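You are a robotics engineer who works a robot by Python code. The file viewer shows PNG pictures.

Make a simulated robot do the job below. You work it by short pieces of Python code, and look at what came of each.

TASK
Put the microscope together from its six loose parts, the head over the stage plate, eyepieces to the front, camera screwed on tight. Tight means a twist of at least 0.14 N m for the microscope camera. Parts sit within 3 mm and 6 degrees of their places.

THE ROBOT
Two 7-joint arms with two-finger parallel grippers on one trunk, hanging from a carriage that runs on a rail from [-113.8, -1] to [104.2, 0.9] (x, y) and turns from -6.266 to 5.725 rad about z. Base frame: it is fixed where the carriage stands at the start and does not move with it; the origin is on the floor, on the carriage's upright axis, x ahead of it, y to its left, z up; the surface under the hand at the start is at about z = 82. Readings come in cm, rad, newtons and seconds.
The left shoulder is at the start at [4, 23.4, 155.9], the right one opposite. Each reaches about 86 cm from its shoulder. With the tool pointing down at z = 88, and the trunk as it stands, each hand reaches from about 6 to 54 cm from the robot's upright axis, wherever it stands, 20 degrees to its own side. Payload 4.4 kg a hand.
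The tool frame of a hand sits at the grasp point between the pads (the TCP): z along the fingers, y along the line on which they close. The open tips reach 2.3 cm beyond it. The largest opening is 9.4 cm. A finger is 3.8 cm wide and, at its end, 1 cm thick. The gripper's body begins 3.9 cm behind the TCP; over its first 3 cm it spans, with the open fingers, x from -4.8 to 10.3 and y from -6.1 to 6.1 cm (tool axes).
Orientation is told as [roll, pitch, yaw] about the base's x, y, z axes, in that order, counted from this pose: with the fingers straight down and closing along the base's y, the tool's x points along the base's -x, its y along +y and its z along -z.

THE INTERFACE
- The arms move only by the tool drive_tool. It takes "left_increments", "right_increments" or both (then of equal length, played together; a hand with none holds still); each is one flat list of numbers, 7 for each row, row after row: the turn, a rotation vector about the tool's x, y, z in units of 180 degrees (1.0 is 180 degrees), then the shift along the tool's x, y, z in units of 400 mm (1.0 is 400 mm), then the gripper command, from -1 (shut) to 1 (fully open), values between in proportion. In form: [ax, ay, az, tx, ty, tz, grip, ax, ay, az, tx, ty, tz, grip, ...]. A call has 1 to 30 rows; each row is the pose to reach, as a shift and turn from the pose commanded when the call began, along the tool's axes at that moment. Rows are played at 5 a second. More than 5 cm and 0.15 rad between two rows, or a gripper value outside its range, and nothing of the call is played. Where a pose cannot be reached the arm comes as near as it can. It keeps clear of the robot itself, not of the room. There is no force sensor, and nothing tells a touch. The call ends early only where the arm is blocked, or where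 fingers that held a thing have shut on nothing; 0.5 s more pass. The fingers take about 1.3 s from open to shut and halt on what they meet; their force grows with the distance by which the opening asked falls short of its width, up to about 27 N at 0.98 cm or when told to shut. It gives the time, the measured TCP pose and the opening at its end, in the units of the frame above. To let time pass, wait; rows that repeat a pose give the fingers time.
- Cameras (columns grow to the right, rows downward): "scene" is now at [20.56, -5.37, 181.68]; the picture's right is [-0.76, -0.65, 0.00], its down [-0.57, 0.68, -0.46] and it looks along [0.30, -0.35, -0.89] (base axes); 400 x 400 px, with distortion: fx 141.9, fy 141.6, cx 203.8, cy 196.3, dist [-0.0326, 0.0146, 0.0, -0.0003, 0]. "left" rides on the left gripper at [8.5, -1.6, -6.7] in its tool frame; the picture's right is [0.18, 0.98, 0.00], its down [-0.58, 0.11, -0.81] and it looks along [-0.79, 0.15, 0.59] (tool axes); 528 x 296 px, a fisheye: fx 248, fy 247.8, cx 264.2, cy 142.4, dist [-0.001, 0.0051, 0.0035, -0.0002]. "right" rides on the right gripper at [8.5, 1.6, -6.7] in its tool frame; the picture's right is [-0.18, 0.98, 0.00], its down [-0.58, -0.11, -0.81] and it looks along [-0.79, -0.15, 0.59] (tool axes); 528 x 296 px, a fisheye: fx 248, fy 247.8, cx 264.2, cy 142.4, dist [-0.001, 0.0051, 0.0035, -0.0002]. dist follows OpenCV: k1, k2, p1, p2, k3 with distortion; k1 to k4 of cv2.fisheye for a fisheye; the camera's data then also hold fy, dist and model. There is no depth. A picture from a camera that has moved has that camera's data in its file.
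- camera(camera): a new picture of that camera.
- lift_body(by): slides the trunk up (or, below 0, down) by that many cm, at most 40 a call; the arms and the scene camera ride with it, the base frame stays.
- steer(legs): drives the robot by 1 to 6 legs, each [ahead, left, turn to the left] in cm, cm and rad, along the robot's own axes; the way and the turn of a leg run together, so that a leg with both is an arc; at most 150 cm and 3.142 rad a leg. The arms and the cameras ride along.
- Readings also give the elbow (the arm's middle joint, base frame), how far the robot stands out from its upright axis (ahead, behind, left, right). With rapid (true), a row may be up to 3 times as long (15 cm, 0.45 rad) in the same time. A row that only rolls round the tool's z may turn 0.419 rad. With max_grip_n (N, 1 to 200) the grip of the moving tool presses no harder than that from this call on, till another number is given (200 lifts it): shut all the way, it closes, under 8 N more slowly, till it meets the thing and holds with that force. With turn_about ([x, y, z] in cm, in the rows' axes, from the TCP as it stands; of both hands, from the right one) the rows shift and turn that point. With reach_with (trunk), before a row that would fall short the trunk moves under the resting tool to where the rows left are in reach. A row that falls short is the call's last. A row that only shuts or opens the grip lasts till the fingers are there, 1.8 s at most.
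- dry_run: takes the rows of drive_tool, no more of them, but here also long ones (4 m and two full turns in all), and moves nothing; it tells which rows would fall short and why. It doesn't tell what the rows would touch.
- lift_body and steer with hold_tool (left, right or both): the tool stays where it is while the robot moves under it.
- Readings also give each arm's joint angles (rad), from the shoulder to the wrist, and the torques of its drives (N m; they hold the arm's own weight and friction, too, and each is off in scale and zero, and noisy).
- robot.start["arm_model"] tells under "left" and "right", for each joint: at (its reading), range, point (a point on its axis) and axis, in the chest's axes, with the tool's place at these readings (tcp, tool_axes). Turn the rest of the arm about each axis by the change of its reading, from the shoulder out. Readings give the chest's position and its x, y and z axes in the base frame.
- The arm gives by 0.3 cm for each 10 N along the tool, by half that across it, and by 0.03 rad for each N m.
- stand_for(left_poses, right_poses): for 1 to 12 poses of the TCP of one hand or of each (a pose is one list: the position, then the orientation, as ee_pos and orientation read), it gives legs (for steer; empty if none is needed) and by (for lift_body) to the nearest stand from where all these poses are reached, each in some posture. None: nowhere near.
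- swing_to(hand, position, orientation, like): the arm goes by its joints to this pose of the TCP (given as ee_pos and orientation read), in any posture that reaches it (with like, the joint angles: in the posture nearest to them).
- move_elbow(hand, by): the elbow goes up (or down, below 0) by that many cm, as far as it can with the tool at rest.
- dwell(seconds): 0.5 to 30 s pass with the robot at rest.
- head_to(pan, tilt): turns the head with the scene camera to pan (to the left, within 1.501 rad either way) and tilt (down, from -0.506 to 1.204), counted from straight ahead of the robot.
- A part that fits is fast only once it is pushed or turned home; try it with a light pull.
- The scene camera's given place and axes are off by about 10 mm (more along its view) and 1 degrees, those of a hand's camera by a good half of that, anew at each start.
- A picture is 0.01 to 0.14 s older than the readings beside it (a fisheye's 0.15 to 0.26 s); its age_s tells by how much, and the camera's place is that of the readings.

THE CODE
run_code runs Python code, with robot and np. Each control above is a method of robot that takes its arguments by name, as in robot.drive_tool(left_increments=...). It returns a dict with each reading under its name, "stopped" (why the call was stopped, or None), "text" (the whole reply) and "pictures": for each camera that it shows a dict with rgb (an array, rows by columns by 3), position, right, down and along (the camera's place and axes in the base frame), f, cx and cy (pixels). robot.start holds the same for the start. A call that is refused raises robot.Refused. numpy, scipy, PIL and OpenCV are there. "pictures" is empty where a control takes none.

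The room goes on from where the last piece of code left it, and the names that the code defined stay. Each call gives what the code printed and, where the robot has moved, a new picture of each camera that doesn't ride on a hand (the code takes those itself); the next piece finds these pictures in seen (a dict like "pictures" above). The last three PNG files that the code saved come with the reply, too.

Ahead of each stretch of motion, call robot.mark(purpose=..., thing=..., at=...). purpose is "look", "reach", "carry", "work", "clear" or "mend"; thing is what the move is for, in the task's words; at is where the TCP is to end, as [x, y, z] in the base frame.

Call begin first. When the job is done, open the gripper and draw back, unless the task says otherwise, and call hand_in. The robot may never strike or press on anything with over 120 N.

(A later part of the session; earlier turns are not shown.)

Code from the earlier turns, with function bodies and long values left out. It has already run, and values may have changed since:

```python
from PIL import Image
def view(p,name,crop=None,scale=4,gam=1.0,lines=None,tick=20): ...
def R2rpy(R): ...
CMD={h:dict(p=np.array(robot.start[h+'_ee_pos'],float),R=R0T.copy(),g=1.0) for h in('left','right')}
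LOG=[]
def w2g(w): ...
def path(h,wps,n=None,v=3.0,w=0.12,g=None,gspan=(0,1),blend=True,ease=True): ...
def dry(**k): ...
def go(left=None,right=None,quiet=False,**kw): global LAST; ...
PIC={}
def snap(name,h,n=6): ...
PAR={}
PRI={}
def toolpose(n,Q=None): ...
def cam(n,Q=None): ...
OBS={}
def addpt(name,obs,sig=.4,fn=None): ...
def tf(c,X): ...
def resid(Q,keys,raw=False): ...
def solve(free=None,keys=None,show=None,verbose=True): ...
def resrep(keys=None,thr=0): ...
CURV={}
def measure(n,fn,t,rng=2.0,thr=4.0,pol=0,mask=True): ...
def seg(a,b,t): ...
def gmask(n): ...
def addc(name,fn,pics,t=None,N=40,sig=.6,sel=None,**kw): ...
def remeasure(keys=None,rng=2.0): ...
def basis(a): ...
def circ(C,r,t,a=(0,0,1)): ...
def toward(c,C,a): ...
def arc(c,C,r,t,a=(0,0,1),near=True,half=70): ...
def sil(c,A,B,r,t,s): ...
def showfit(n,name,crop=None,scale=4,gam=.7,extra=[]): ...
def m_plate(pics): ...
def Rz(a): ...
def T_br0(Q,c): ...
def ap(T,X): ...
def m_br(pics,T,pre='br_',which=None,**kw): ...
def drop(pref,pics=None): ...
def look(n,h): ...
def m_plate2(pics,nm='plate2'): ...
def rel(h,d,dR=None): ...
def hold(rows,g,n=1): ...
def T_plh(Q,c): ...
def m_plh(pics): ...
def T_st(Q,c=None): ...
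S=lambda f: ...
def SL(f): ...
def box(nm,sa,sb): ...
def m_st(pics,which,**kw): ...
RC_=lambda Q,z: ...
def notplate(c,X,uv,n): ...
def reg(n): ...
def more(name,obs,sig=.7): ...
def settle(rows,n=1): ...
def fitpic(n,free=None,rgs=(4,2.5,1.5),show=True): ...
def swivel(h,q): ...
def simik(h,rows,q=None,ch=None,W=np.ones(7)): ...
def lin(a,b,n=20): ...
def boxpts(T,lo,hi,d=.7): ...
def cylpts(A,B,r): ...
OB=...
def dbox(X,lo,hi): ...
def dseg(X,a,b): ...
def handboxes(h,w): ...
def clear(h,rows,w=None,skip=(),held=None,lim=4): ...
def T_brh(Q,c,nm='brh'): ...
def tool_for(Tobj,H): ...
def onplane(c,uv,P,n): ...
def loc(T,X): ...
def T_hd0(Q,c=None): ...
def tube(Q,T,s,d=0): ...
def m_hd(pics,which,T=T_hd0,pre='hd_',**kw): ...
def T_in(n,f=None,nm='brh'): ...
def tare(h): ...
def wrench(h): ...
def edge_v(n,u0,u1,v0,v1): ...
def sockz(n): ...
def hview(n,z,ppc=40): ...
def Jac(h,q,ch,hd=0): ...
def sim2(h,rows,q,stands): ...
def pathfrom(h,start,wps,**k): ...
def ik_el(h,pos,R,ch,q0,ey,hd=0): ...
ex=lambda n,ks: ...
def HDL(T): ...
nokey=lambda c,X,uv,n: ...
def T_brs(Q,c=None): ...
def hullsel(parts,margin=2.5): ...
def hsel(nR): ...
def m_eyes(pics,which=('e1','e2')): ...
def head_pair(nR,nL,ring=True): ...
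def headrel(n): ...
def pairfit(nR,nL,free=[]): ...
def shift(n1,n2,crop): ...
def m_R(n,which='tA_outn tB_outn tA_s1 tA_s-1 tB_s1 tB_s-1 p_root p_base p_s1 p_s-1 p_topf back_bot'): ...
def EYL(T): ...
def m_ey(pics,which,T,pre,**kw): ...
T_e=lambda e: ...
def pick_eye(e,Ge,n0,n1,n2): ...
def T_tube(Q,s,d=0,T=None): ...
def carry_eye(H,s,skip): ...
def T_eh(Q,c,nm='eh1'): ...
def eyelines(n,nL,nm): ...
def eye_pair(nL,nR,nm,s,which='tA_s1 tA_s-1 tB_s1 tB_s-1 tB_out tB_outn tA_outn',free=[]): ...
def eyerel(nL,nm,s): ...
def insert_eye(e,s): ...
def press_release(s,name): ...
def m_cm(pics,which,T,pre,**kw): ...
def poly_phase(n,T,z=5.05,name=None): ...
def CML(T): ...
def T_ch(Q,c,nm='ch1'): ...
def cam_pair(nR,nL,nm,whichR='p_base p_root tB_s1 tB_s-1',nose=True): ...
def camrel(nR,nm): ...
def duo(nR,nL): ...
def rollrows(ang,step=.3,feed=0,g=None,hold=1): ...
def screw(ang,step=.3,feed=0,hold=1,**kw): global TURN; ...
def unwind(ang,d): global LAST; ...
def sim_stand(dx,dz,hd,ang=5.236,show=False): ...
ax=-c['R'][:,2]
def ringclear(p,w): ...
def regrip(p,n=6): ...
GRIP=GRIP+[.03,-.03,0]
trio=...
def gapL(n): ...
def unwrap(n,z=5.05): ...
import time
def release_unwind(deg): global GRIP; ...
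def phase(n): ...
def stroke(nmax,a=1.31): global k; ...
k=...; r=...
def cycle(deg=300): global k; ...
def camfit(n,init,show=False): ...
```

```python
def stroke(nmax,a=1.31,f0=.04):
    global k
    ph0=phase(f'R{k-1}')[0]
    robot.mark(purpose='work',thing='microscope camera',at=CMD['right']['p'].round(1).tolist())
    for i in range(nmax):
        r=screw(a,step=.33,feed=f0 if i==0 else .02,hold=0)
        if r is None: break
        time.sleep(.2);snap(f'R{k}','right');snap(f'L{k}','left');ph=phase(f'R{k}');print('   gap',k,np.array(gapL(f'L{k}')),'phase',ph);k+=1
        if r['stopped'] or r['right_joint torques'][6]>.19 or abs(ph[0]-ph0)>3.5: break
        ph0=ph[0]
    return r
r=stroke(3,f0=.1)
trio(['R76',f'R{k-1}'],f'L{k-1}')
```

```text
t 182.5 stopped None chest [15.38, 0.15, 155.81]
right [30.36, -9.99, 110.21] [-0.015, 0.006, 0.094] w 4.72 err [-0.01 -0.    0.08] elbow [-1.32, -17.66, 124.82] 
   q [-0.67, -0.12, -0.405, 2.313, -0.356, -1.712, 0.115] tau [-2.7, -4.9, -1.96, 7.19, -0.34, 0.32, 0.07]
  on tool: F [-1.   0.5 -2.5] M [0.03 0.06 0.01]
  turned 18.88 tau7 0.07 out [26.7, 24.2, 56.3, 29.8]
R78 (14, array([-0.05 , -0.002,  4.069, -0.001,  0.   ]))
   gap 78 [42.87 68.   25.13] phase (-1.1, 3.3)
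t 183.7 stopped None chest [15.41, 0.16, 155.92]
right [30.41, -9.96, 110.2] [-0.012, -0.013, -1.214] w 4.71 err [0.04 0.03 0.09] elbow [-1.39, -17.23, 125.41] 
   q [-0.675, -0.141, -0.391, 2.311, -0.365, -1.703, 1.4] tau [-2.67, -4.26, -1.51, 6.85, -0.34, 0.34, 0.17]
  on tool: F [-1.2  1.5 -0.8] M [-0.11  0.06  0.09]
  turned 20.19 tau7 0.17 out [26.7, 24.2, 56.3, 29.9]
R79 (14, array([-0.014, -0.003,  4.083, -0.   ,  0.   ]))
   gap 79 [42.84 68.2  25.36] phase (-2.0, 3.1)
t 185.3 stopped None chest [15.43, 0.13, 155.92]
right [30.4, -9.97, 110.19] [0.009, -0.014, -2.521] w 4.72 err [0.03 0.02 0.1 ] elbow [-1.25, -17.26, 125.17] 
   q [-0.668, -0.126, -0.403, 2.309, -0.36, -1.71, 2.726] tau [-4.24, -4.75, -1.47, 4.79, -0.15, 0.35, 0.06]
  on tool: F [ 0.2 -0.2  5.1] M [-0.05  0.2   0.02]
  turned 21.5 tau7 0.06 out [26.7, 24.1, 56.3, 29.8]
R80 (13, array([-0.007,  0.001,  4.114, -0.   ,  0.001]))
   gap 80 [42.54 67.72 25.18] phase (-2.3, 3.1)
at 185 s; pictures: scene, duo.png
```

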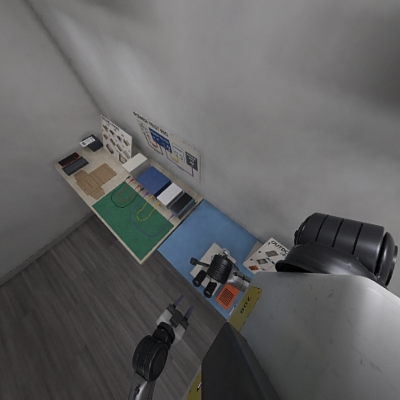

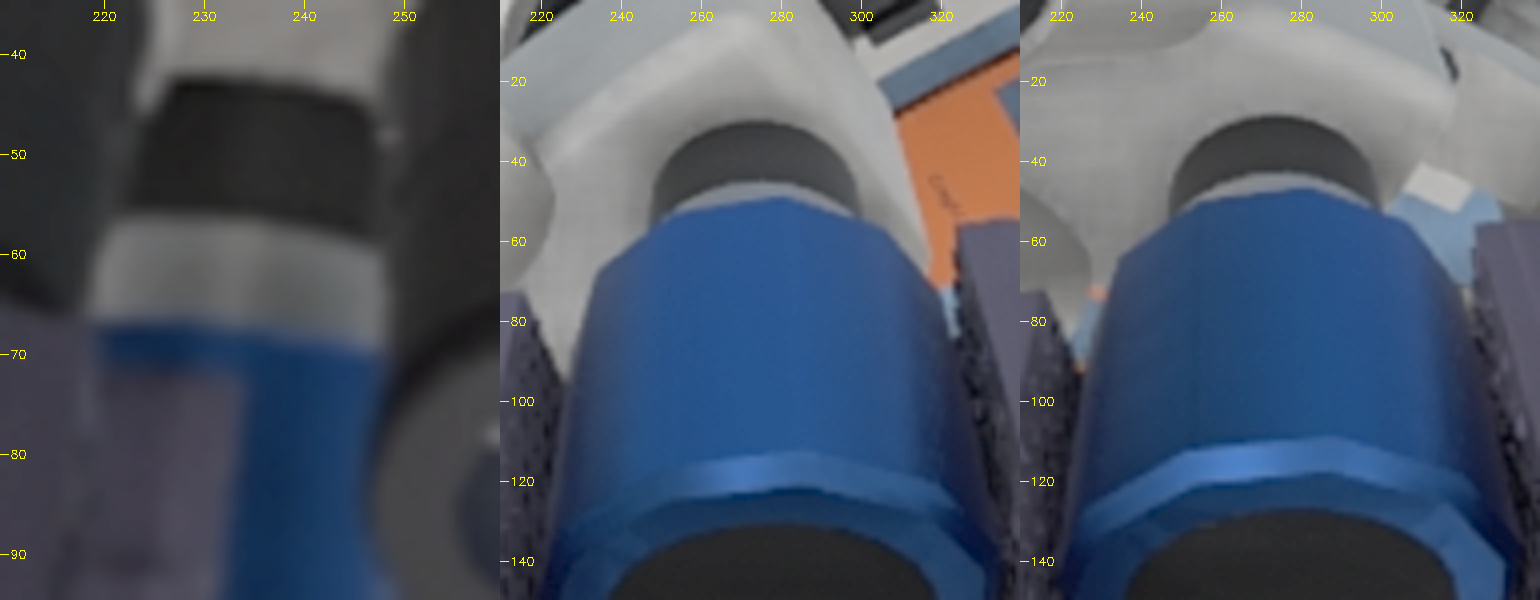

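```python
cycle(298)
```

```text
t 187.2 stopped None chest [15.43, 0.14, 155.95]
right [30.31, -9.87, 113.16] [0.009, -0.014, -2.521] w 9.38 err [-0.07  0.07 -0.13] elbow [-0.95, -17.8, 124.72] 
   q [-0.653, -0.115, -0.452, 2.389, -0.382, -1.812, 2.74] tau [-3.44, -4.25, -2.32, 6.06, -0.05, 0.02, 0.03]
t 193.6 stopped None chest [15.43, 0.13, 155.87]
right [30.43, -10.1, 113.22] [0.013, 0.007, 2.673] w 9.38 err [ 0.05 -0.16 -0.07] elbow [-0.35, -19.58, 123.85] 
   q [-0.63, -0.058, -0.482, 2.398, -0.346, -1.833, -2.396] tau [-3.22, -3.68, -1.88, 5.81, -0.01, 0.11, 0.07]
like [-0.653 -0.115 -0.452  2.389 -0.382 -1.812 -2.461] [26.7, 23.4, 56.3, 29.6]
R81 pose [ 30.215  -9.915 113.282] [0.012 0.007 2.677] vs cmd [-0.17  0.02 -0.01] [ 0.002 -0.003 -0.002] vs read [-0.21  0.18  0.06]
R81 (15, array([ 0.033, -0.025,  7.214, -0.001, -0.001]))
axis minus TCP [ 0.005  0.004 -0.   ]
t 194.9 stopped None chest [15.43, 0.13, 155.91]
right [30.44, -9.88, 110.11] [0.013, 0.007, 2.675] w 5.57 err [0.06 0.11 0.02] elbow [-0.59, -19.87, 124.33] 
   q [-0.639, -0.049, -0.452, 2.311, -0.318, -1.733, -2.381] tau [-4.25, -3.92, -2.06, 5.86, -0.09, 0.21, 0.07]
t 196.1 stopped None chest [15.43, 0.13, 155.91]
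right [30.27, -10.05, 110.06] [0.013, 0.007, 2.675] w 4.73 err [-0.11 -0.06 -0.03] elbow [-0.7, -20.12, 124.03] 
   q [-0.639, -0.047, -0.452, 2.311, -0.316, -1.733, -2.381] tau [-3.56, -3.8, -1.94, 5.81, -0.12, 0.18, 0.09]
  on tool: F [-1.5 -0.   0.1] M [ 0.05 -0.23  0.01]
R82 (14, array([ 0.068,  0.002,  4.09 , -0.003,  0.   ]))
t 197.3 stopped None chest [15.39, 0.15, 155.78]
right [30.3, -10.05, 110.04] [-0.004, 0.018, 1.365] w 4.71 err [-0.08 -0.06 -0.01] elbow [-1.55, -17.74, 124.75] 
   q [-0.67, -0.119, -0.41, 2.311, -0.36, -1.707, -1.15] tau [-3.74, -4.16, -2.45, 6.28, -0.07, 0.09, 0.1]
  on tool: F [-0.6 -0.8 -2. ] M [ 0.12 -0.19  0.02]
  turned 22.81 tau7 0.1 out [26.7, 24.2, 56.3, 29.8]
R83 (13, array([ 0.062,  0.   ,  4.068, -0.003, -0.001]))
   gap 83 [42.61 67.86 25.25] phase (1.9, 3.4)
t 198.6 stopped None chest [15.51, 0.11, 156.0]
right [30.28, -10.08, 110.01] [-0.015, 0.003, 0.052] w 4.71 err [-0.1  -0.09 -0.02] elbow [-1.4, -16.83, 125.13] 
   q [-0.679, -0.141, -0.389, 2.307, -0.363, -1.696, 0.133] tau [-4.02, -4.65, -1.21, 5.61, -0.15, 0.23, 0.12]
  on tool: F [-1.9  1.   1.4] M [-0.13 -0.29  0.09]
  turned 24.12 tau7 0.12 out [26.7, 24.3, 56.3, 29.9]
R84 (14, array([ 0.02 , -0.002,  4.08 , -0.004, -0.001]))
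   gap 84 [42.38 66.84 24.46] phase (2.8, 3.1)
t 199.8 stopped None chest [15.51, 0.1, 156.04]
right [30.33, -10.05, 110.04] [-0.006, -0.012, -1.246] w 4.8 err [-0.05 -0.06  0.03] elbow [-1.47, -17.63, 124.93] 
   q [-0.67, -0.122, -0.401, 2.304, -0.353, -1.7, 1.456] tau [-4.42, -4.74, -1.84, 4.84, -0.03, 0.14, 0.24]
  on tool: F [-1.1 -1.3  2.8] M [ 0.12 -0.26  0.19]
  turned 25.43 tau7 0.24 out [26.7, 24.2, 56.3, 29.8]
R85 (14, array([ 0.039,  0.001,  4.028, -0.003,  0.   ]))
   gap 85 [42.44 67.45 25.01] phase (12.6, 2.6)
at 200 s; pictures: scene, duo.png
```

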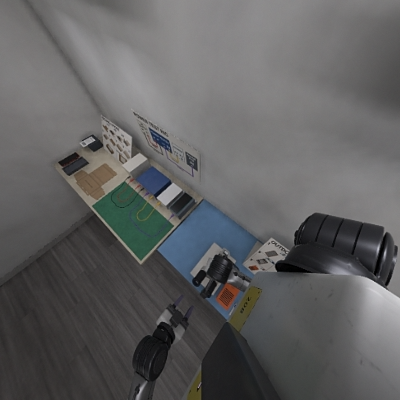

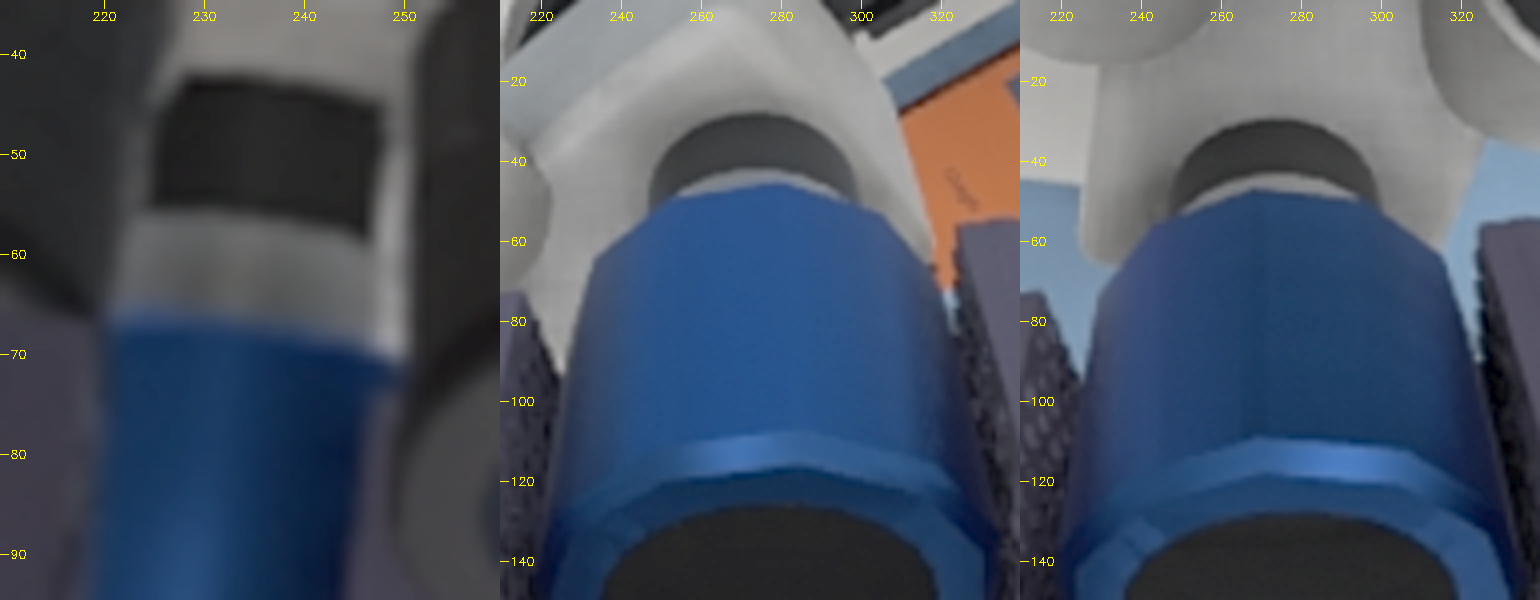

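```python
free=[r_['right_joint torques'][6] for c_,r_ in LOG if r_['right_width']>5.5 and (r_['right_ee_pos'][2]>105)]
print('tau7 free',np.mean(free).round(3),np.std(free).round(3),len(free))
Image.fromarray(np.hstack([view(PIC[n],None,(160,0,320,130),5,.7,tick=20) for n in ('L84','L85')])).save('l.png')
view(PIC['R85'],'r.png',None,3,.7)
print([ (r_['clock'],r_['right_orientation'][2],round(R2rpy(c_['right']['R'])[2],3),r_['right_joint torques'][6]) for c_,r_ in LOG[-12:]])
```

```text
tau7 free 0.081 0.032 34
[(179.1, 2.718, np.float64(2.718), 0.09), (181.2, 1.407, np.float64(1.408), 0.08), (182.5, 0.094, np.float64(0.098), 0.07), (183.7, -1.214, np.float64(-1.212), 0.17), (185.3, -2.521, np.float64(-2.522), 0.06), (187.2, -2.521, np.float64(-2.522), 0.03), (193.6, 2.673, np.float64(2.679), 0.07), (194.9, 2.675, np.float64(2.679), 0.07), (196.1, 2.675, np.float64(2.679), 0.09), (197.3, 1.365, np.float64(1.369), 0.1), (198.6, 0.052, np.float64(0.059), 0.12), (199.8, -1.246, np.float64(-1.251), 0.24)]
at 200 s; pictures: l.png, r.png
```

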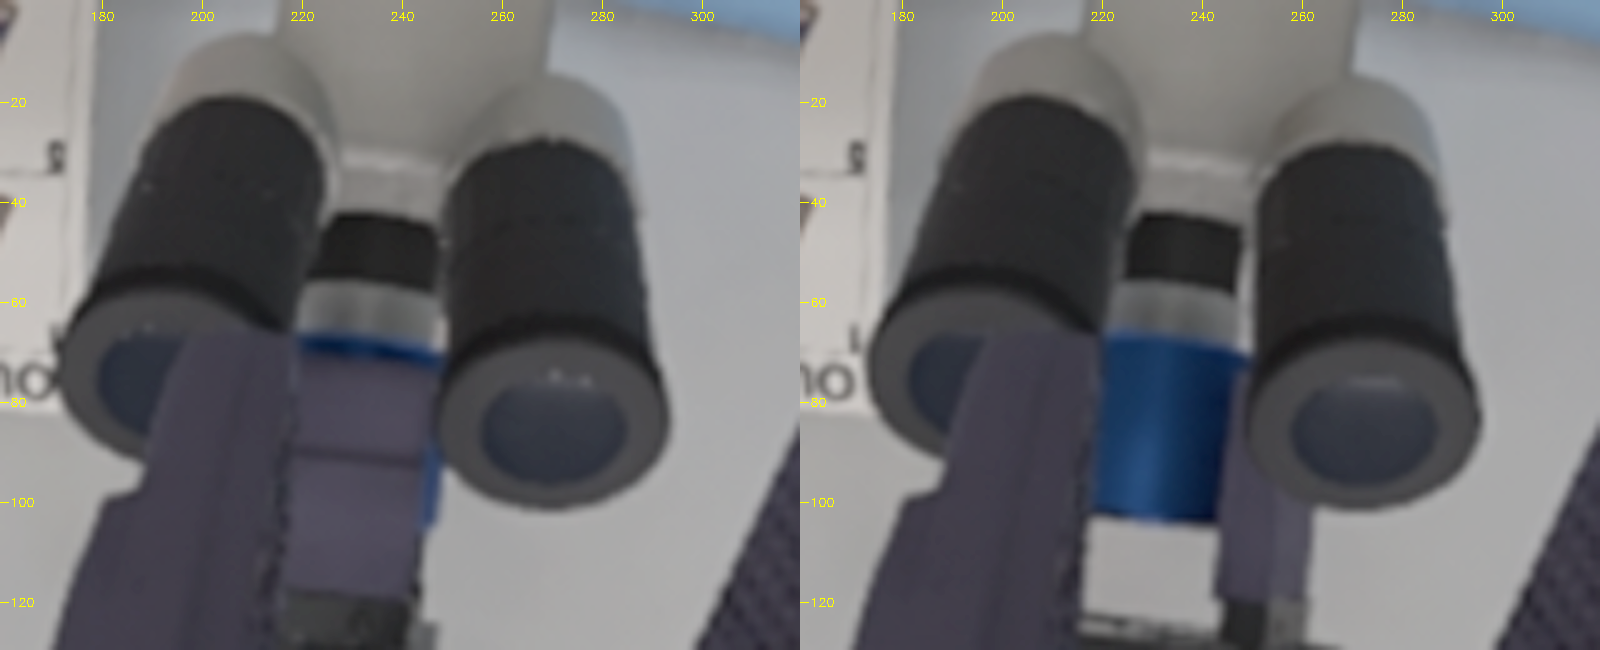

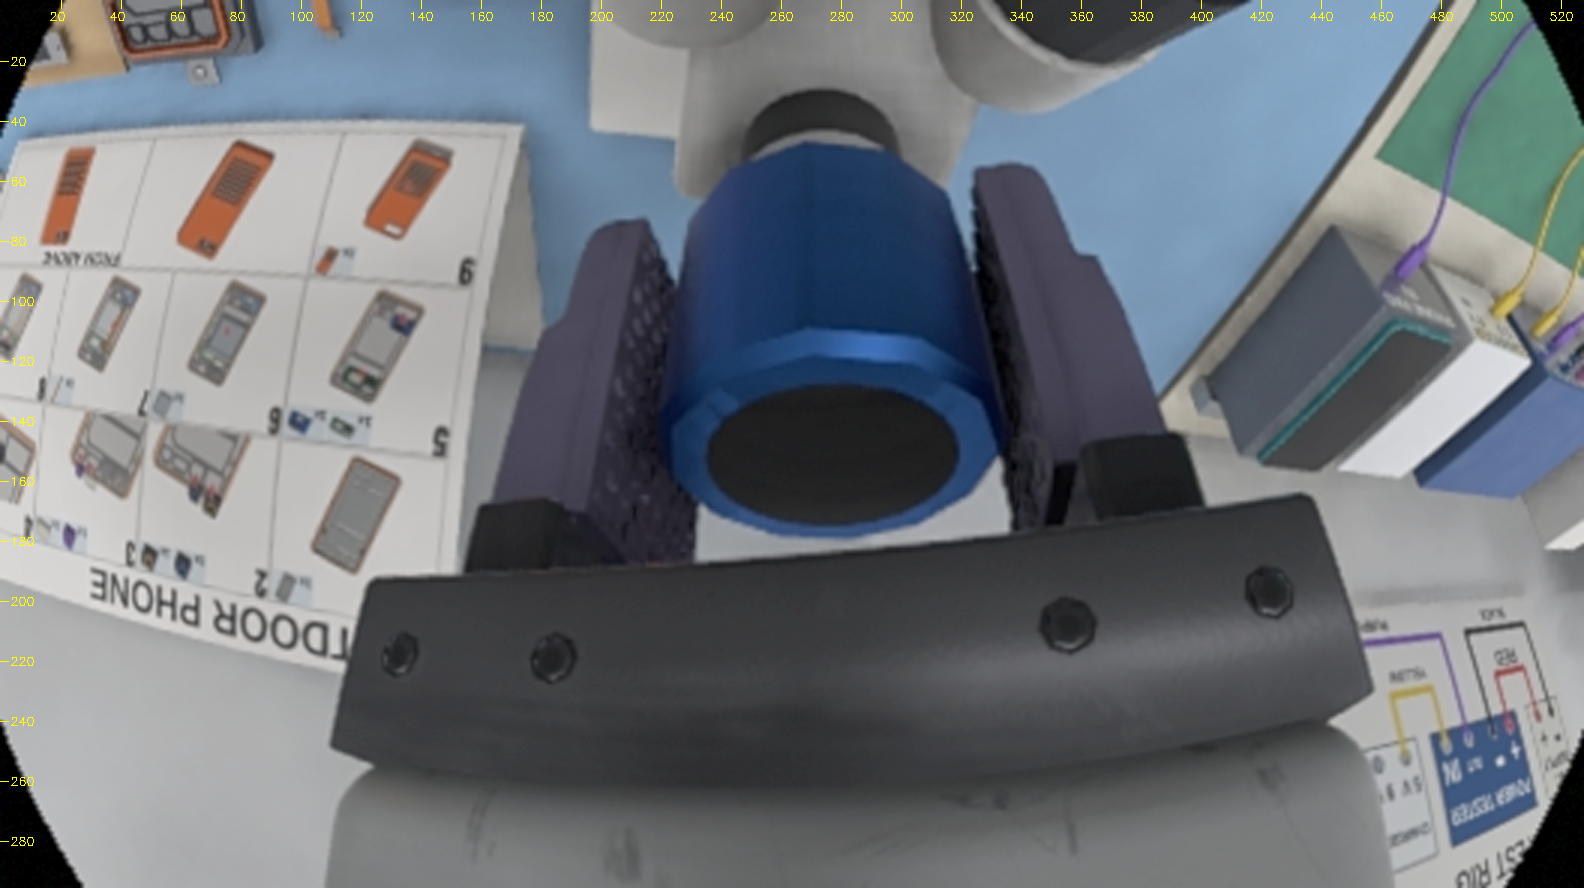

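```python
r=screw(.12,step=.06,feed=0,hold=0,max_grip_n=13)
print(r['right_orientation'][2],R2rpy(CMD['right']['R'])[2])
time.sleep(.2);snap(f'R{k}','right');snap(f'L{k}','left');print(np.array(gapL(f'L{k}')),phase(f'R{k}'),shift('L85',f'L{k}',(255,62,300,104)));k+=1
trio(['R85',f'R{k-1}'],f'L{k-1}')
```

```text
t 200.6 stopped None chest [15.35, 0.08, 155.82]
right [30.33, -10.09, 110.06] [-0.004, -0.013, -1.365] w 4.72 err [-0.05 -0.1   0.05] elbow [-1.49, -16.73, 125.24] 
   q [-0.679, -0.14, -0.389, 2.311, -0.36, -1.695, 1.55] tau [-4.57, -5.37, -2.47, 5.69, -0.1, 0.28, 0.16]
  on tool: F [-0.  -2.2 -0.1] M [0.28 0.02 0.12]
  turned 25.55 tau7 0.16 out [26.7, 24.3, 56.3, 29.9]
-1.365 -1.3711006903601144
R86 (13, array([ 0.14 ,  0.003,  4.027, -0.002,  0.   ]))
[42.4  67.28 24.89] (-7.6, 3.0) [ 0.069 -0.048]
at 201 s; pictures: scene, duo.png
```

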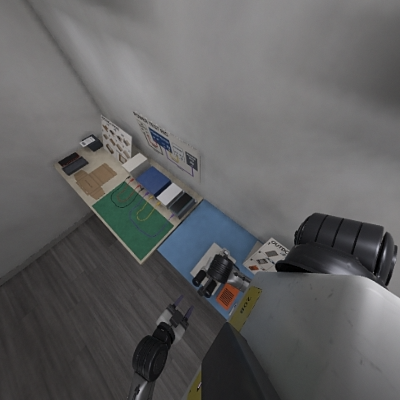

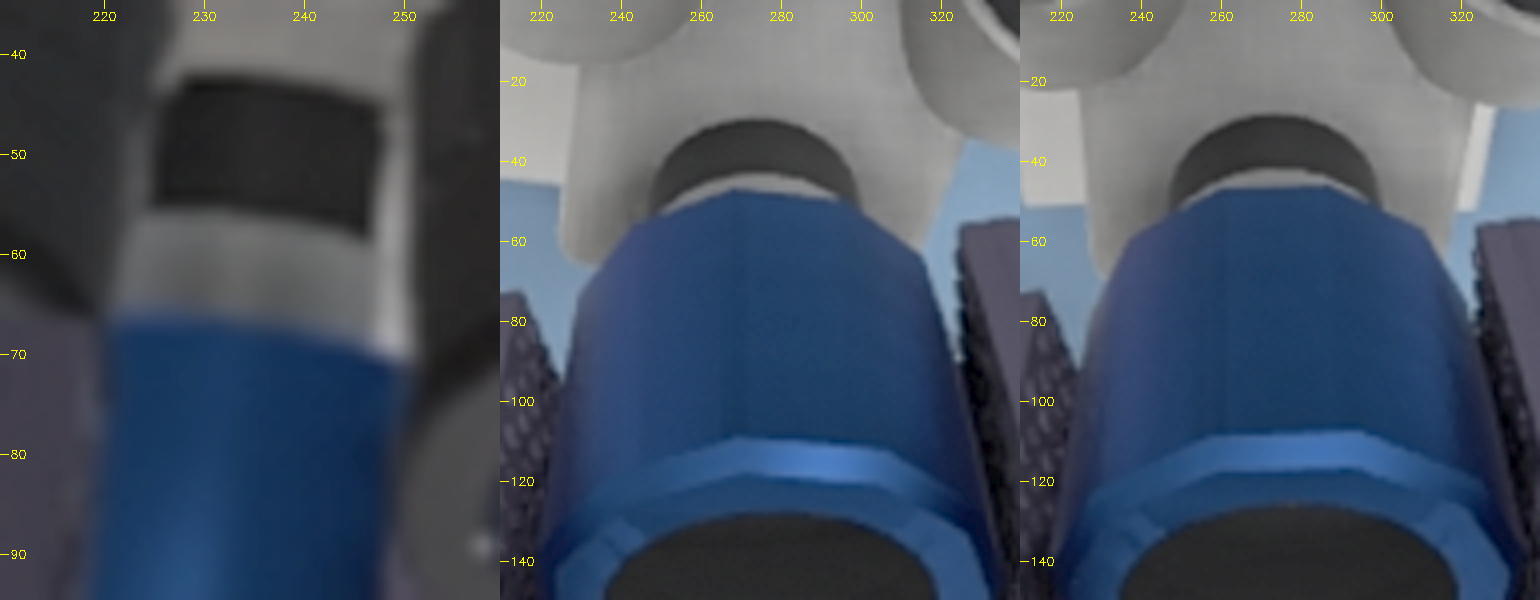

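```python
r=screw(.2,step=.07,feed=0,hold=0)
print(r['right_orientation'][2],R2rpy(CMD['right']['R'])[2])
time.sleep(.3);snap(f'R{k}','right');snap(f'L{k}','left');print(np.array(gapL(f'L{k}')),phase(f'R{k}'),shift('L85',f'L{k}',(255,62,300,104)));k+=1
trio(['R86',f'R{k-1}'],f'L{k-1}')
```

```text
t 201.5 stopped None chest [15.37, 0.09, 155.8]
right [30.32, -10.1, 110.07] [0.0, -0.01, -1.555] w 4.78 err [-0.06 -0.11  0.06] elbow [-1.01, -17.4, 125.02] 
   q [-0.674, -0.122, -0.4, 2.313, -0.349, -1.7, 1.761] tau [-4.85, -4.92, -1.27, 6.35, -0.28, -0.12, 0.34]
  on tool: F [ 0.6  1.4 -1.9] M [-0.04 -0.21  0.31]
  turned 25.75 tau7 0.34 out [26.7, 24.2, 56.3, 29.8]
-1.555 -1.5711233497554238
R87 (14, array([ 0.093, -0.003,  4.051, -0.003, -0.001]))
[42.28 67.27 24.99] (0.7, 3.2) [ 0.085 -0.16 ]
at 202 s; pictures: scene, duo.png
```

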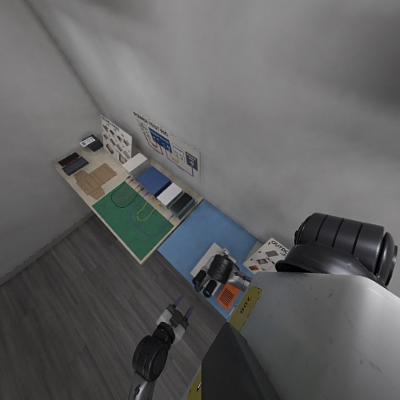

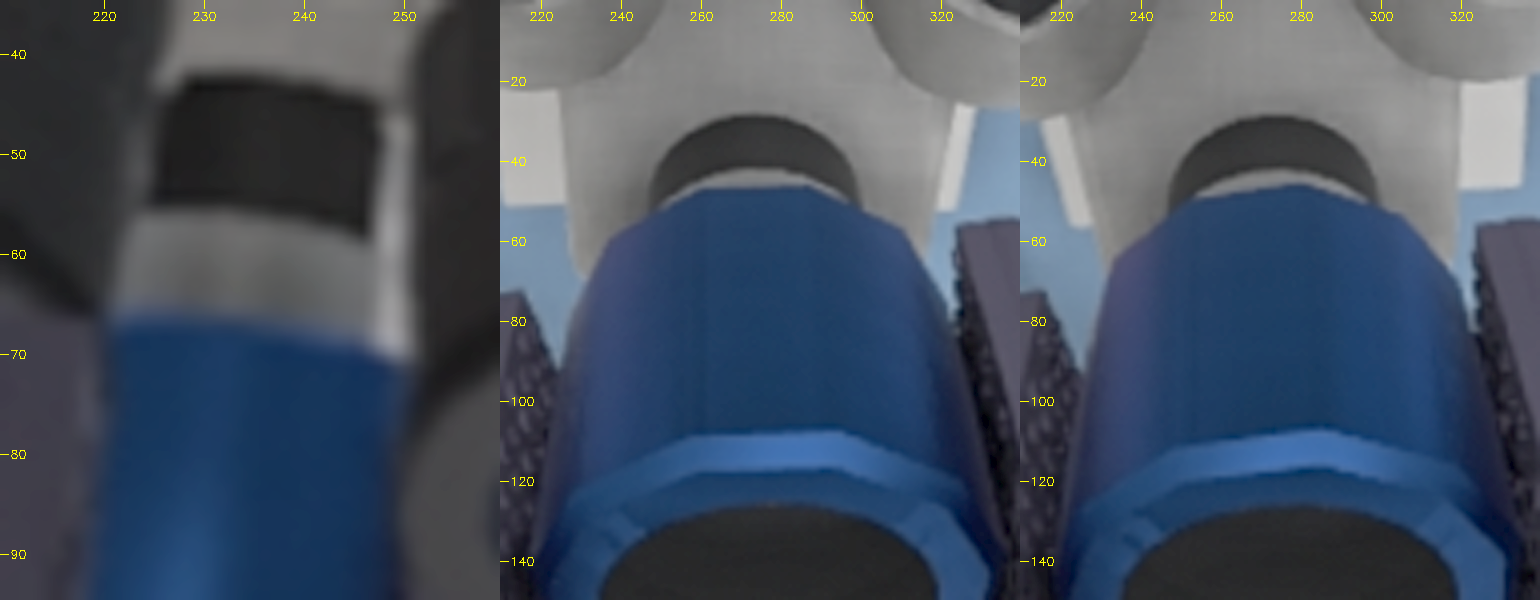

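```python
c=CMD['right'];tare('right');p=c['p']+ax*.14
robot.mark(purpose='work',thing='microscope camera',at=p.round(1).tolist())
r=go(right=path('right',[(p,c['R'])],n=2));wrench('right')
time.sleep(.3);snap(f'R{k}','right');snap(f'L{k}','left');print(np.array(gapL(f'L{k}')),phase(f'R{k}'),shift('L87',f'L{k}',(255,62,300,104)));k+=1
print([n for n in PIC if n[0]=='L'][-45:])
Image.fromarray(np.hstack([view(PIC[n],None,(212,35,258,85),10,.7,tick=5) for n in ('L51','L56',f'L{k-1}')])).save('tri.png')
c=CMD['right'];P1=c['p']+ax*5.0
out=path('right',[(P1,c['R']),(P1+[4,.5,1.2],c['R']),([44,-7,119.],c['R'])],v=2.2,g=w2g(8),gspan=(0,.3))
out=[(p,R,max(g,w2g(6.2))) for p,R,g in out]
OB['cam']=cylpts(c['p']-ax*3.0,c['p']+ax*1.3,2.42)
clear('right',out);print(dry(right=out)['text'])
clear('left',[(CMD['left']['p'],CMD['left']['R'],CMD['left']['g'])],lim=20)
```

```text
t 202.0 stopped None chest [15.36, 0.08, 155.81]
right [30.31, -10.1, 110.07] [-0.001, -0.01, -1.561] w 4.74 err [-0.07 -0.11 -0.08] elbow [-1.42, -17.24, 125.02] 
   q [-0.675, -0.124, -0.398, 2.311, -0.353, -1.7, 1.763] tau [-4.58, -5.69, -2.73, 7.19, 0.11, -0.13, 0.32]
  on tool: F [ 0.6 -2.7 -3.7] M [ 0.06  0.02 -0.03]
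R88 (14, array([ 0.111, -0.001,  4.054, -0.004, -0.   ]))
[42.38 67.35 24.97] (3.8, 3.0) [-0.413  0.073]
['L36', 'L40', 'L41', 'L42', 'L43', 'L44', 'L45', 'L46', 'L47', 'L48', 'L49', 'L50', 'L51', 'L55', 'L56', 'L57', 'L58', 'L59', 'L60', 'L61', 'L62', 'L63', 'L64', 'L65', 'L66', 'L67', 'L68', 'L69', 'L70', 'L71', 'L72', 'L73', 'L74', 'L76', 'L77', 'L78', 'L79', 'L80', 'L82', 'L83', 'L84', 'L85', 'L86', 'L87', 'L88']
13 rows; near: {('head', 'f+'): (2.2, 0), ('head', 'f-'): (2.1, 0), ('e1', 'f-'): (3.5, 0), ('e2', 'f+'): (3.6, 0), ('cam', 'f+'): (0.7, 2), ('cam', 'f-'): (0.7, 2), ('cam', 'body'): (2.9, 0)} 
 q end [-0.26 -0.45 -0.3   2.25 -0.58 -2.04  1.49] margin [ 0.48 -0.05  2.12  0.08  2.28 -0.03  1.24] elbow [ 14.  -6. 123.]
every row is in reach
every row is in reach
1 rows; near: {('head', 'f+'): (9.8, 0), ('head', 'f-'): (9.7, 0), ('head', 'body'): (15.9, 0), ('head', 'box'): (18.0, 0), ('head', 'cam'): (19.1, 0), ('e1', 'f+'): (8.3, 0), ('e1', 'f-'): (6.2, 0), ('e1', 'body'): (12.3, 0), ('e1', 'box'): (14.5, 0), ('e1', 'cam'): (16.1, 0), ('e1', 'stalk'): (17.0, 0), ('e1', 'wrist'): (18.4, 0), ('e2', 'f+'): (6.2, 0), ('e2', 'f-'): (6.7, 0), ('e2', 'body'): (12.4, 0), ('e2', 'box'): (14.5, 0), ('e2', 'cam'): (16.1, 0), ('e2', 'stalk'): (17.0, 0), ('e2', 'wrist'): (18.5, 0), ('cam', 'f+'): (14.5, 0), ('cam', 'f-'): (14.1, 0), ('cam', 'body'): (18.6, 0), ('cam', 'box'): (19.8, 0), ('br', 'f+'): (18.3, 0), ('br', 'f-'): (18.1, 0), ('other', 'f+'): (6.4, 0), ('other', 'f-'): (6.3, 0), ('other', 'body'): (9.3, 0), ('other', 'box'): (9.5, 0), ('other', 'cam'): (17.1, 0), ('other', 'stalk'): (16.1, 0), ('other', 'wrist'): (12.9, 0), ('other', 'fore'): (16.0, 0)} 
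 q end [-0.26  0.78 -0.82  2.29  0.79 -0.85 -0.74] margin [0.89 1.19 1.75 0.22 2.07 1.16 2.26] elbow [ 14.  48. 128.]
at 202 s; pictures: scene, tri.png
```

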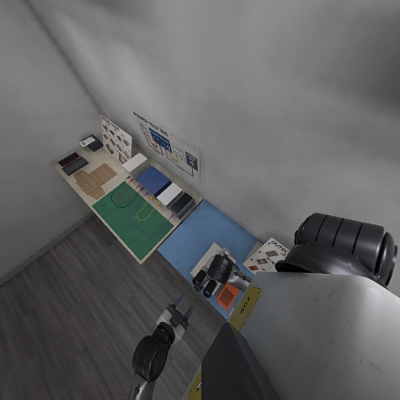

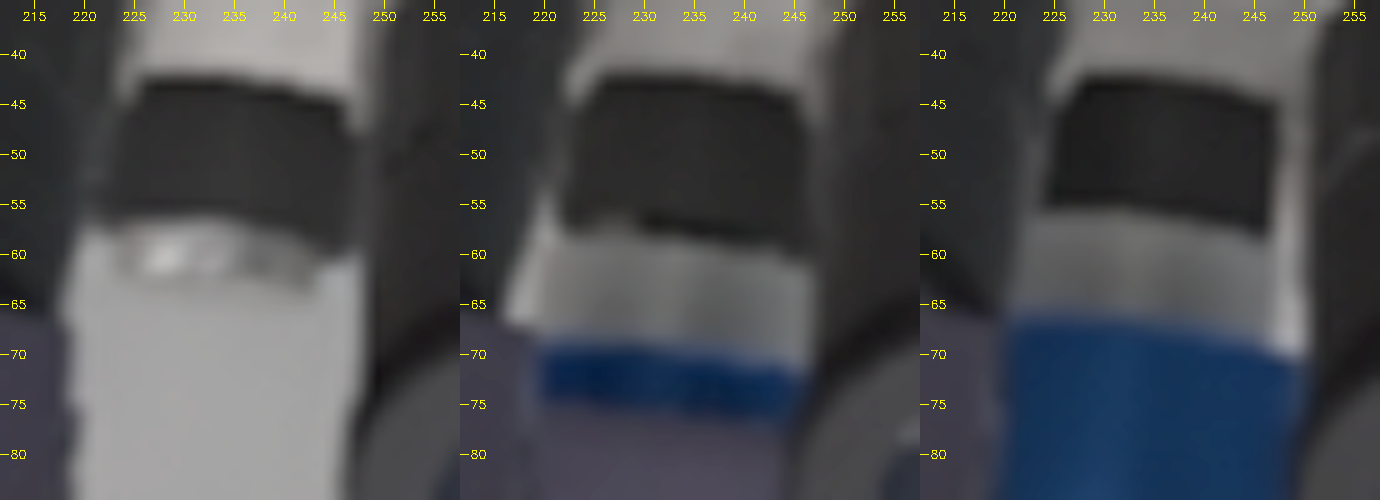

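```python
snap(f'R{k}','right');snap(f'L{k}','left');print(k,phase(f'R{k}'));k+=1
Image.fromarray(np.vstack([unwrap(f'R{i}') for i in range(85,k)])).save('r.png')
Image.fromarray(np.hstack([view(PIC[f'R{i}'],None,(215,20,335,150),4,.6,tick=10) for i in range(86,k)])).save('duo.png')
for i in range(84,k): print(i,R2rpy(toolpose(f'R{i}')[1]).round(4),PIC[f'R{i}'].get('age_s'))
```

```text
R89 (14, array([ 0.112, -0.002,  4.054, -0.004, -0.   ]))
89 (3.7, 3.1)
84 [-0.014  0.005  0.052] 0.257
85 [-0.006 -0.014 -1.245] 0.228
86 [-0.004 -0.014 -1.362] 0.248
87 [ 0.    -0.01  -1.554] 0.252
88 [-0.001 -0.011 -1.559] 0.254
89 [-0.001 -0.011 -1.559] 0.254
at 202 s; pictures: r.png, duo.png
```

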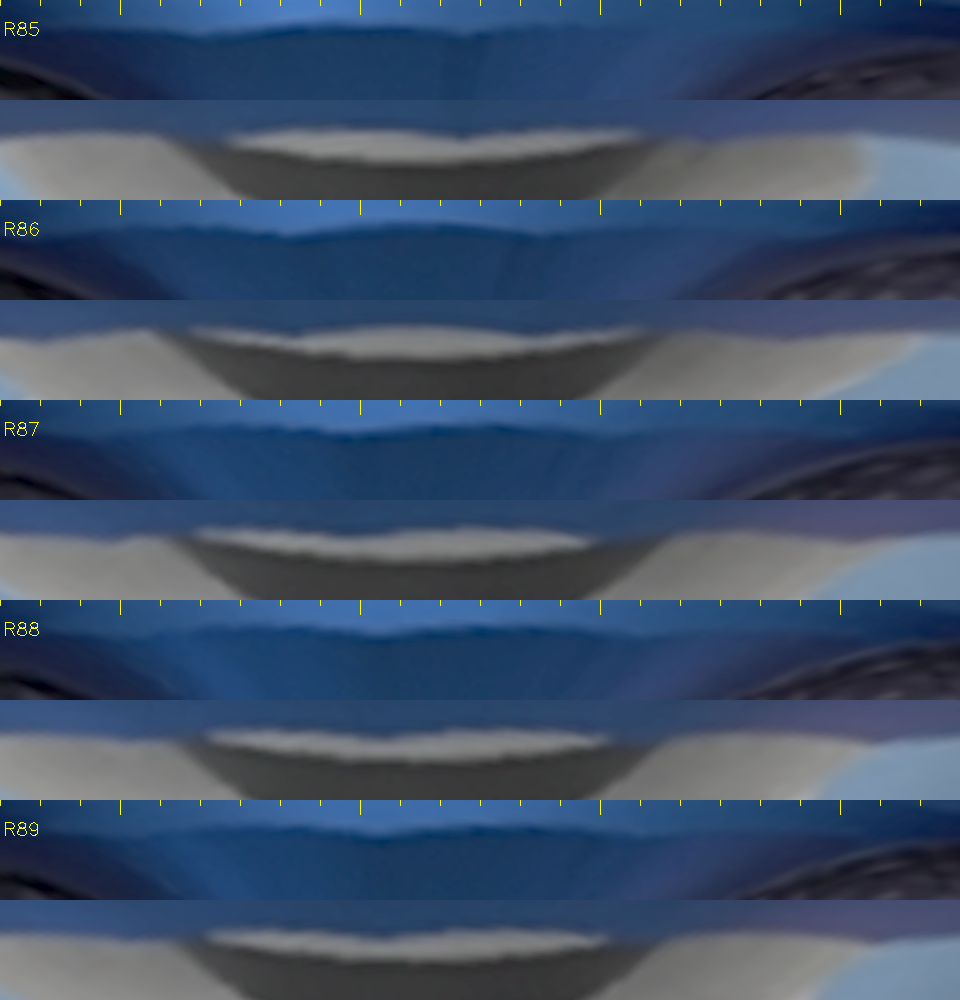

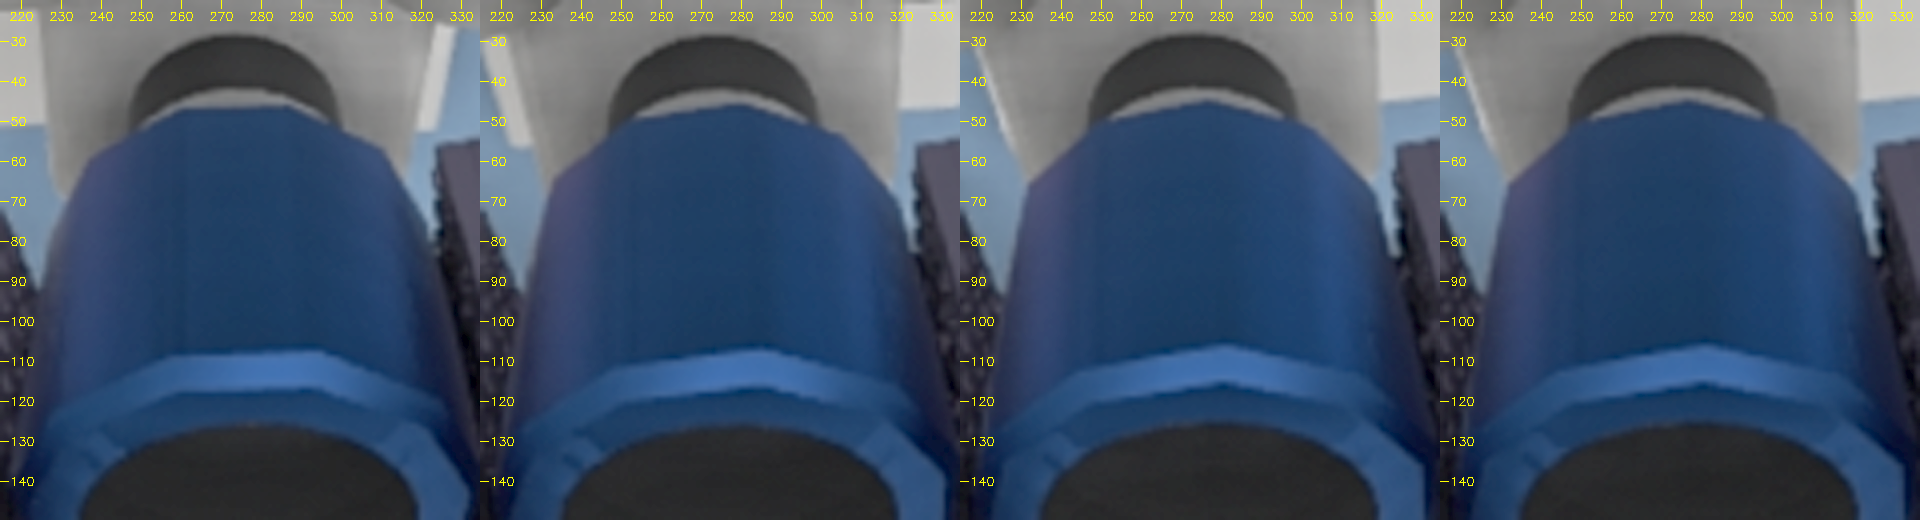

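```python
c=CMD['right'];END=np.array([43,-14,117.])
robot.mark(purpose='clear',thing='microscope camera',at=END.tolist())
r=go(right=[(c['p'],c['R'],w2g(7.0))],max_grip_n=13)
snap(f'R{k}','right');snap(f'L{k}','left');print(np.array(gapL(f'L{k}')),phase(f'R{k}'),'eyepiece vs before screwing',shift('L51',f'L{k}',(255,62,300,104)));k+=1
Image.fromarray(np.hstack([view(PIC[n],None,(160,0,320,130),5,.7,tick=20) for n in ('L51',f'L{k-1}')])).save('l.png')
c=CMD['right'];P1=c['p']+ax*5.2
out=path('right',[(P1,c['R']),(END,c['R'])],v=2.3)
clear('right',out);dry(right=out)
cl=CMD['left'];ENDL=cl['p']+[0,9,-2]
outl=path('left',[(ENDL,cl['R'])],n=len(out));clear('left',outl);dry(left=outl);print(cl)
```

```text
t 203.0 stopped None chest [15.35, 0.09, 155.82]
right [30.34, -9.87, 110.22] [-0.002, -0.015, -1.572] w 6.94 err [-0.04  0.12  0.07] elbow [-1.71, -17.29, 125.03] 
   q [-0.677, -0.131, -0.4, 2.313, -0.36, -1.703, 1.77] tau [-4.05, -5.17, -1.59, 6.04, -0.12, 0.1, 0.1]
R90 (16, array([ 0.007,  0.067,  4.17 , -0.004,  0.001]))
[42.44 67.4  24.96] (4.4, 3.0) eyepiece vs before screwing [2.428 0.169]
12 rows; near: {('head', 'f+'): (2.5, 0), ('head', 'f-'): (2.4, 0), ('e1', 'f-'): (3.6, 0), ('e2', 'f+'): (3.6, 0), ('cam', 'f+'): (1.1, 2), ('cam', 'f-'): (1.1, 2), ('cam', 'body'): (3.0, 0)} 
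 q end [-0.28 -0.43 -0.09  2.32 -0.5  -1.99  1.32] margin [ 0.48 -0.02  2.12  0.07  2.37  0.01  1.24] elbow [ 13.  -8. 122.]
every row is in reach
12 rows; near: {} 
 q end [-0.29  1.05 -0.81  2.21  1.11 -0.59 -0.98] margin [0.87 1.19 1.75 0.22 1.76 1.16 2.02] elbow [ 16.  55. 135.]
every row is in reach
{'p': array([ 31.8,   9.5, 112. ]), 'R': array([[-0.009,  1.   ,  0.011],
       [ 0.694,  0.014, -0.72 ],
       [-0.72 ,  0.001, -0.694]]), 'g': -0.042553191489361764}
at 203 s; pictures: scene, l.png
```

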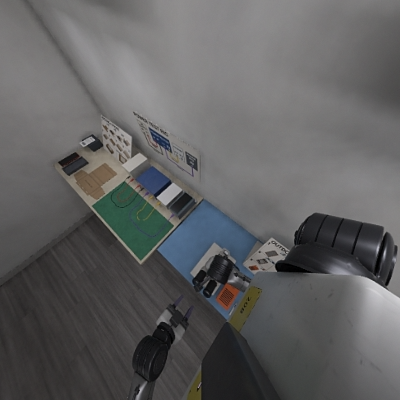

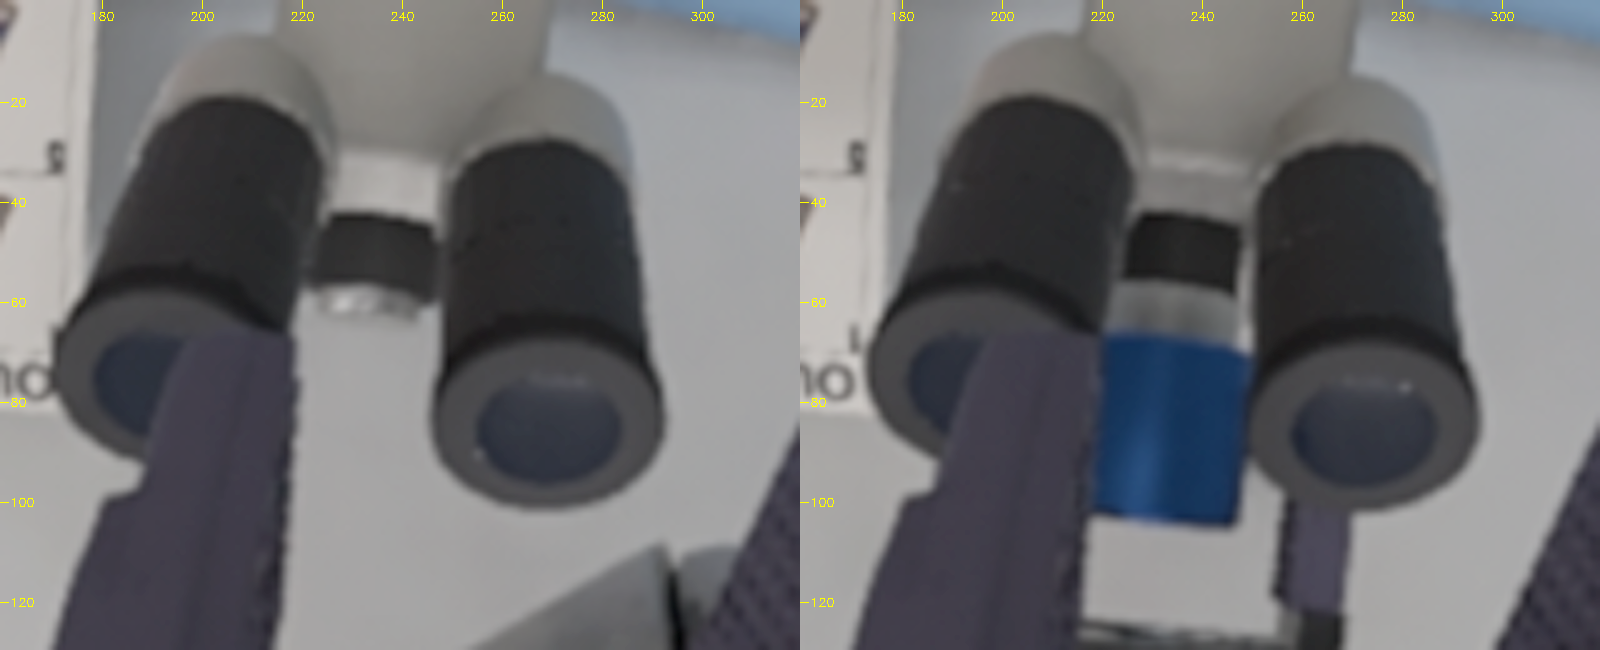

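```python
END=np.array([43,-15,116.2])
robot.mark(purpose='clear',thing='microscope',at=END.tolist())
out=path('right',[(P1,c['R']),(END,c['R'])],v=2.3,g=1.,gspan=(.3,.9))
outl=path('left',[(ENDL,cl['R'])],n=len(out),g=1.,gspan=(.1,.9))
if clear('right',out)>1 and clear('left',outl)>3 and 'every row' in dry(right=out,left=outl)['text']:
    r=go(right=out,left=outl,max_grip_n=200);print(r['stands out'])
    snap('R99','right');snap('L99','left')
    view(PIC['L99'],'l.png',None,3,.7);view(PIC['R99'],'r.png',None,3,.7)
```

```text
12 rows; near: {('head', 'f+'): (2.5, 0), ('head', 'f-'): (2.4, 0), ('e1', 'f-'): (3.6, 0), ('e2', 'f+'): (3.6, 0), ('cam', 'f+'): (1.1, 2), ('cam', 'f-'): (1.1, 2), ('cam', 'body'): (3.0, 0)} 
 q end [-0.28 -0.39 -0.07  2.31 -0.45 -1.99  1.33] margin [0.48 0.01 2.13 0.07 2.41 0.02 1.24] elbow [ 13.  -9. 122.]
12 rows; near: {} 
 q end [-0.29  1.05 -0.81  2.21  1.11 -0.59 -0.98] margin [0.87 1.19 1.75 0.22 1.76 1.16 2.02] elbow [ 16.  55. 135.]
right hand would fall short: row 8, 9, 10, 11, 12 (row 8: the arm would meet the robot's body; short by 0.6 cm and 0.0 rad; another posture of the arm reaches the last pose; with reach_with the robot looks for a place from which the rows are in reach)
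at 203 s; pictures: scene
```

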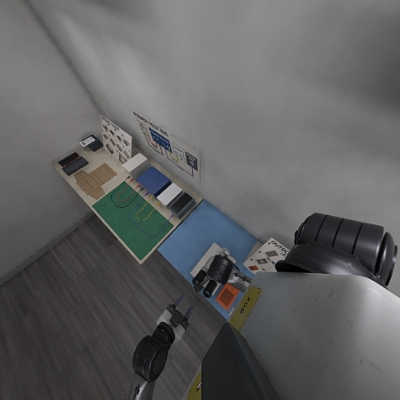

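```python
END=np.array([43,-15,116.5])
out=path('right',[(P1,c['R']@Rz(-.25)),(END,c['R']@Rz(-1.0))],v=2.3,g=1.,gspan=(.3,.9))
outl=path('left',[(ENDL,cl['R'])],n=len(out),g=1.,gspan=(.1,.9))
qs,el=simik('right',out);print(el[:,1].round(0))
if el[:,1].min()>-28 and clear('right',out)>1 and clear('left',outl)>3 and 'every row' in dry(right=out,left=outl)['text']:
    robot.mark(purpose='clear',thing='microscope',at=END.tolist())
    r=go(right=out,left=outl,max_grip_n=200);print(r['stands out'])
    snap('R99','right');snap('L99','left')
    view(PIC['L99'],'l.png',None,3,.7);view(PIC['R99'],'r.png',None,3,.7)
```

```text
[-17. -18. -18. -19. -20. -17. -14. -11.  -9.  -7.  -7.  -7.  -7.]
13 rows; near: {('head', 'f+'): (2.5, 0), ('head', 'f-'): (2.4, 0), ('e1', 'f-'): (3.6, 0), ('e2', 'f+'): (3.6, 0), ('cam', 'f+'): (1.1, 1), ('cam', 'f-'): (1.1, 1), ('cam', 'body'): (2.9, 0)} 
 q end [-0.28 -0.44 -0.04  2.31 -0.49 -1.97  0.27] margin [ 0.48 -0.04  2.08  0.07  2.36  0.04  1.25] elbow [ 13.  -7. 123.]
13 rows; near: {} 
 q end [-0.29  1.05 -0.81  2.21  1.11 -0.59 -0.98] margin [0.87 1.19 1.75 0.22 1.76 1.16 2.02] elbow [ 16.  55. 135.]
right hand would fall short: row 9, 10, 11, 12, 13 (row 9: the arm would meet the robot's body; short by 1.7 cm and 0.087 rad; another posture of the arm reaches the last pose; with reach_with the robot looks for a place from which the rows are in reach)
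at 203 s; pictures: scene
```

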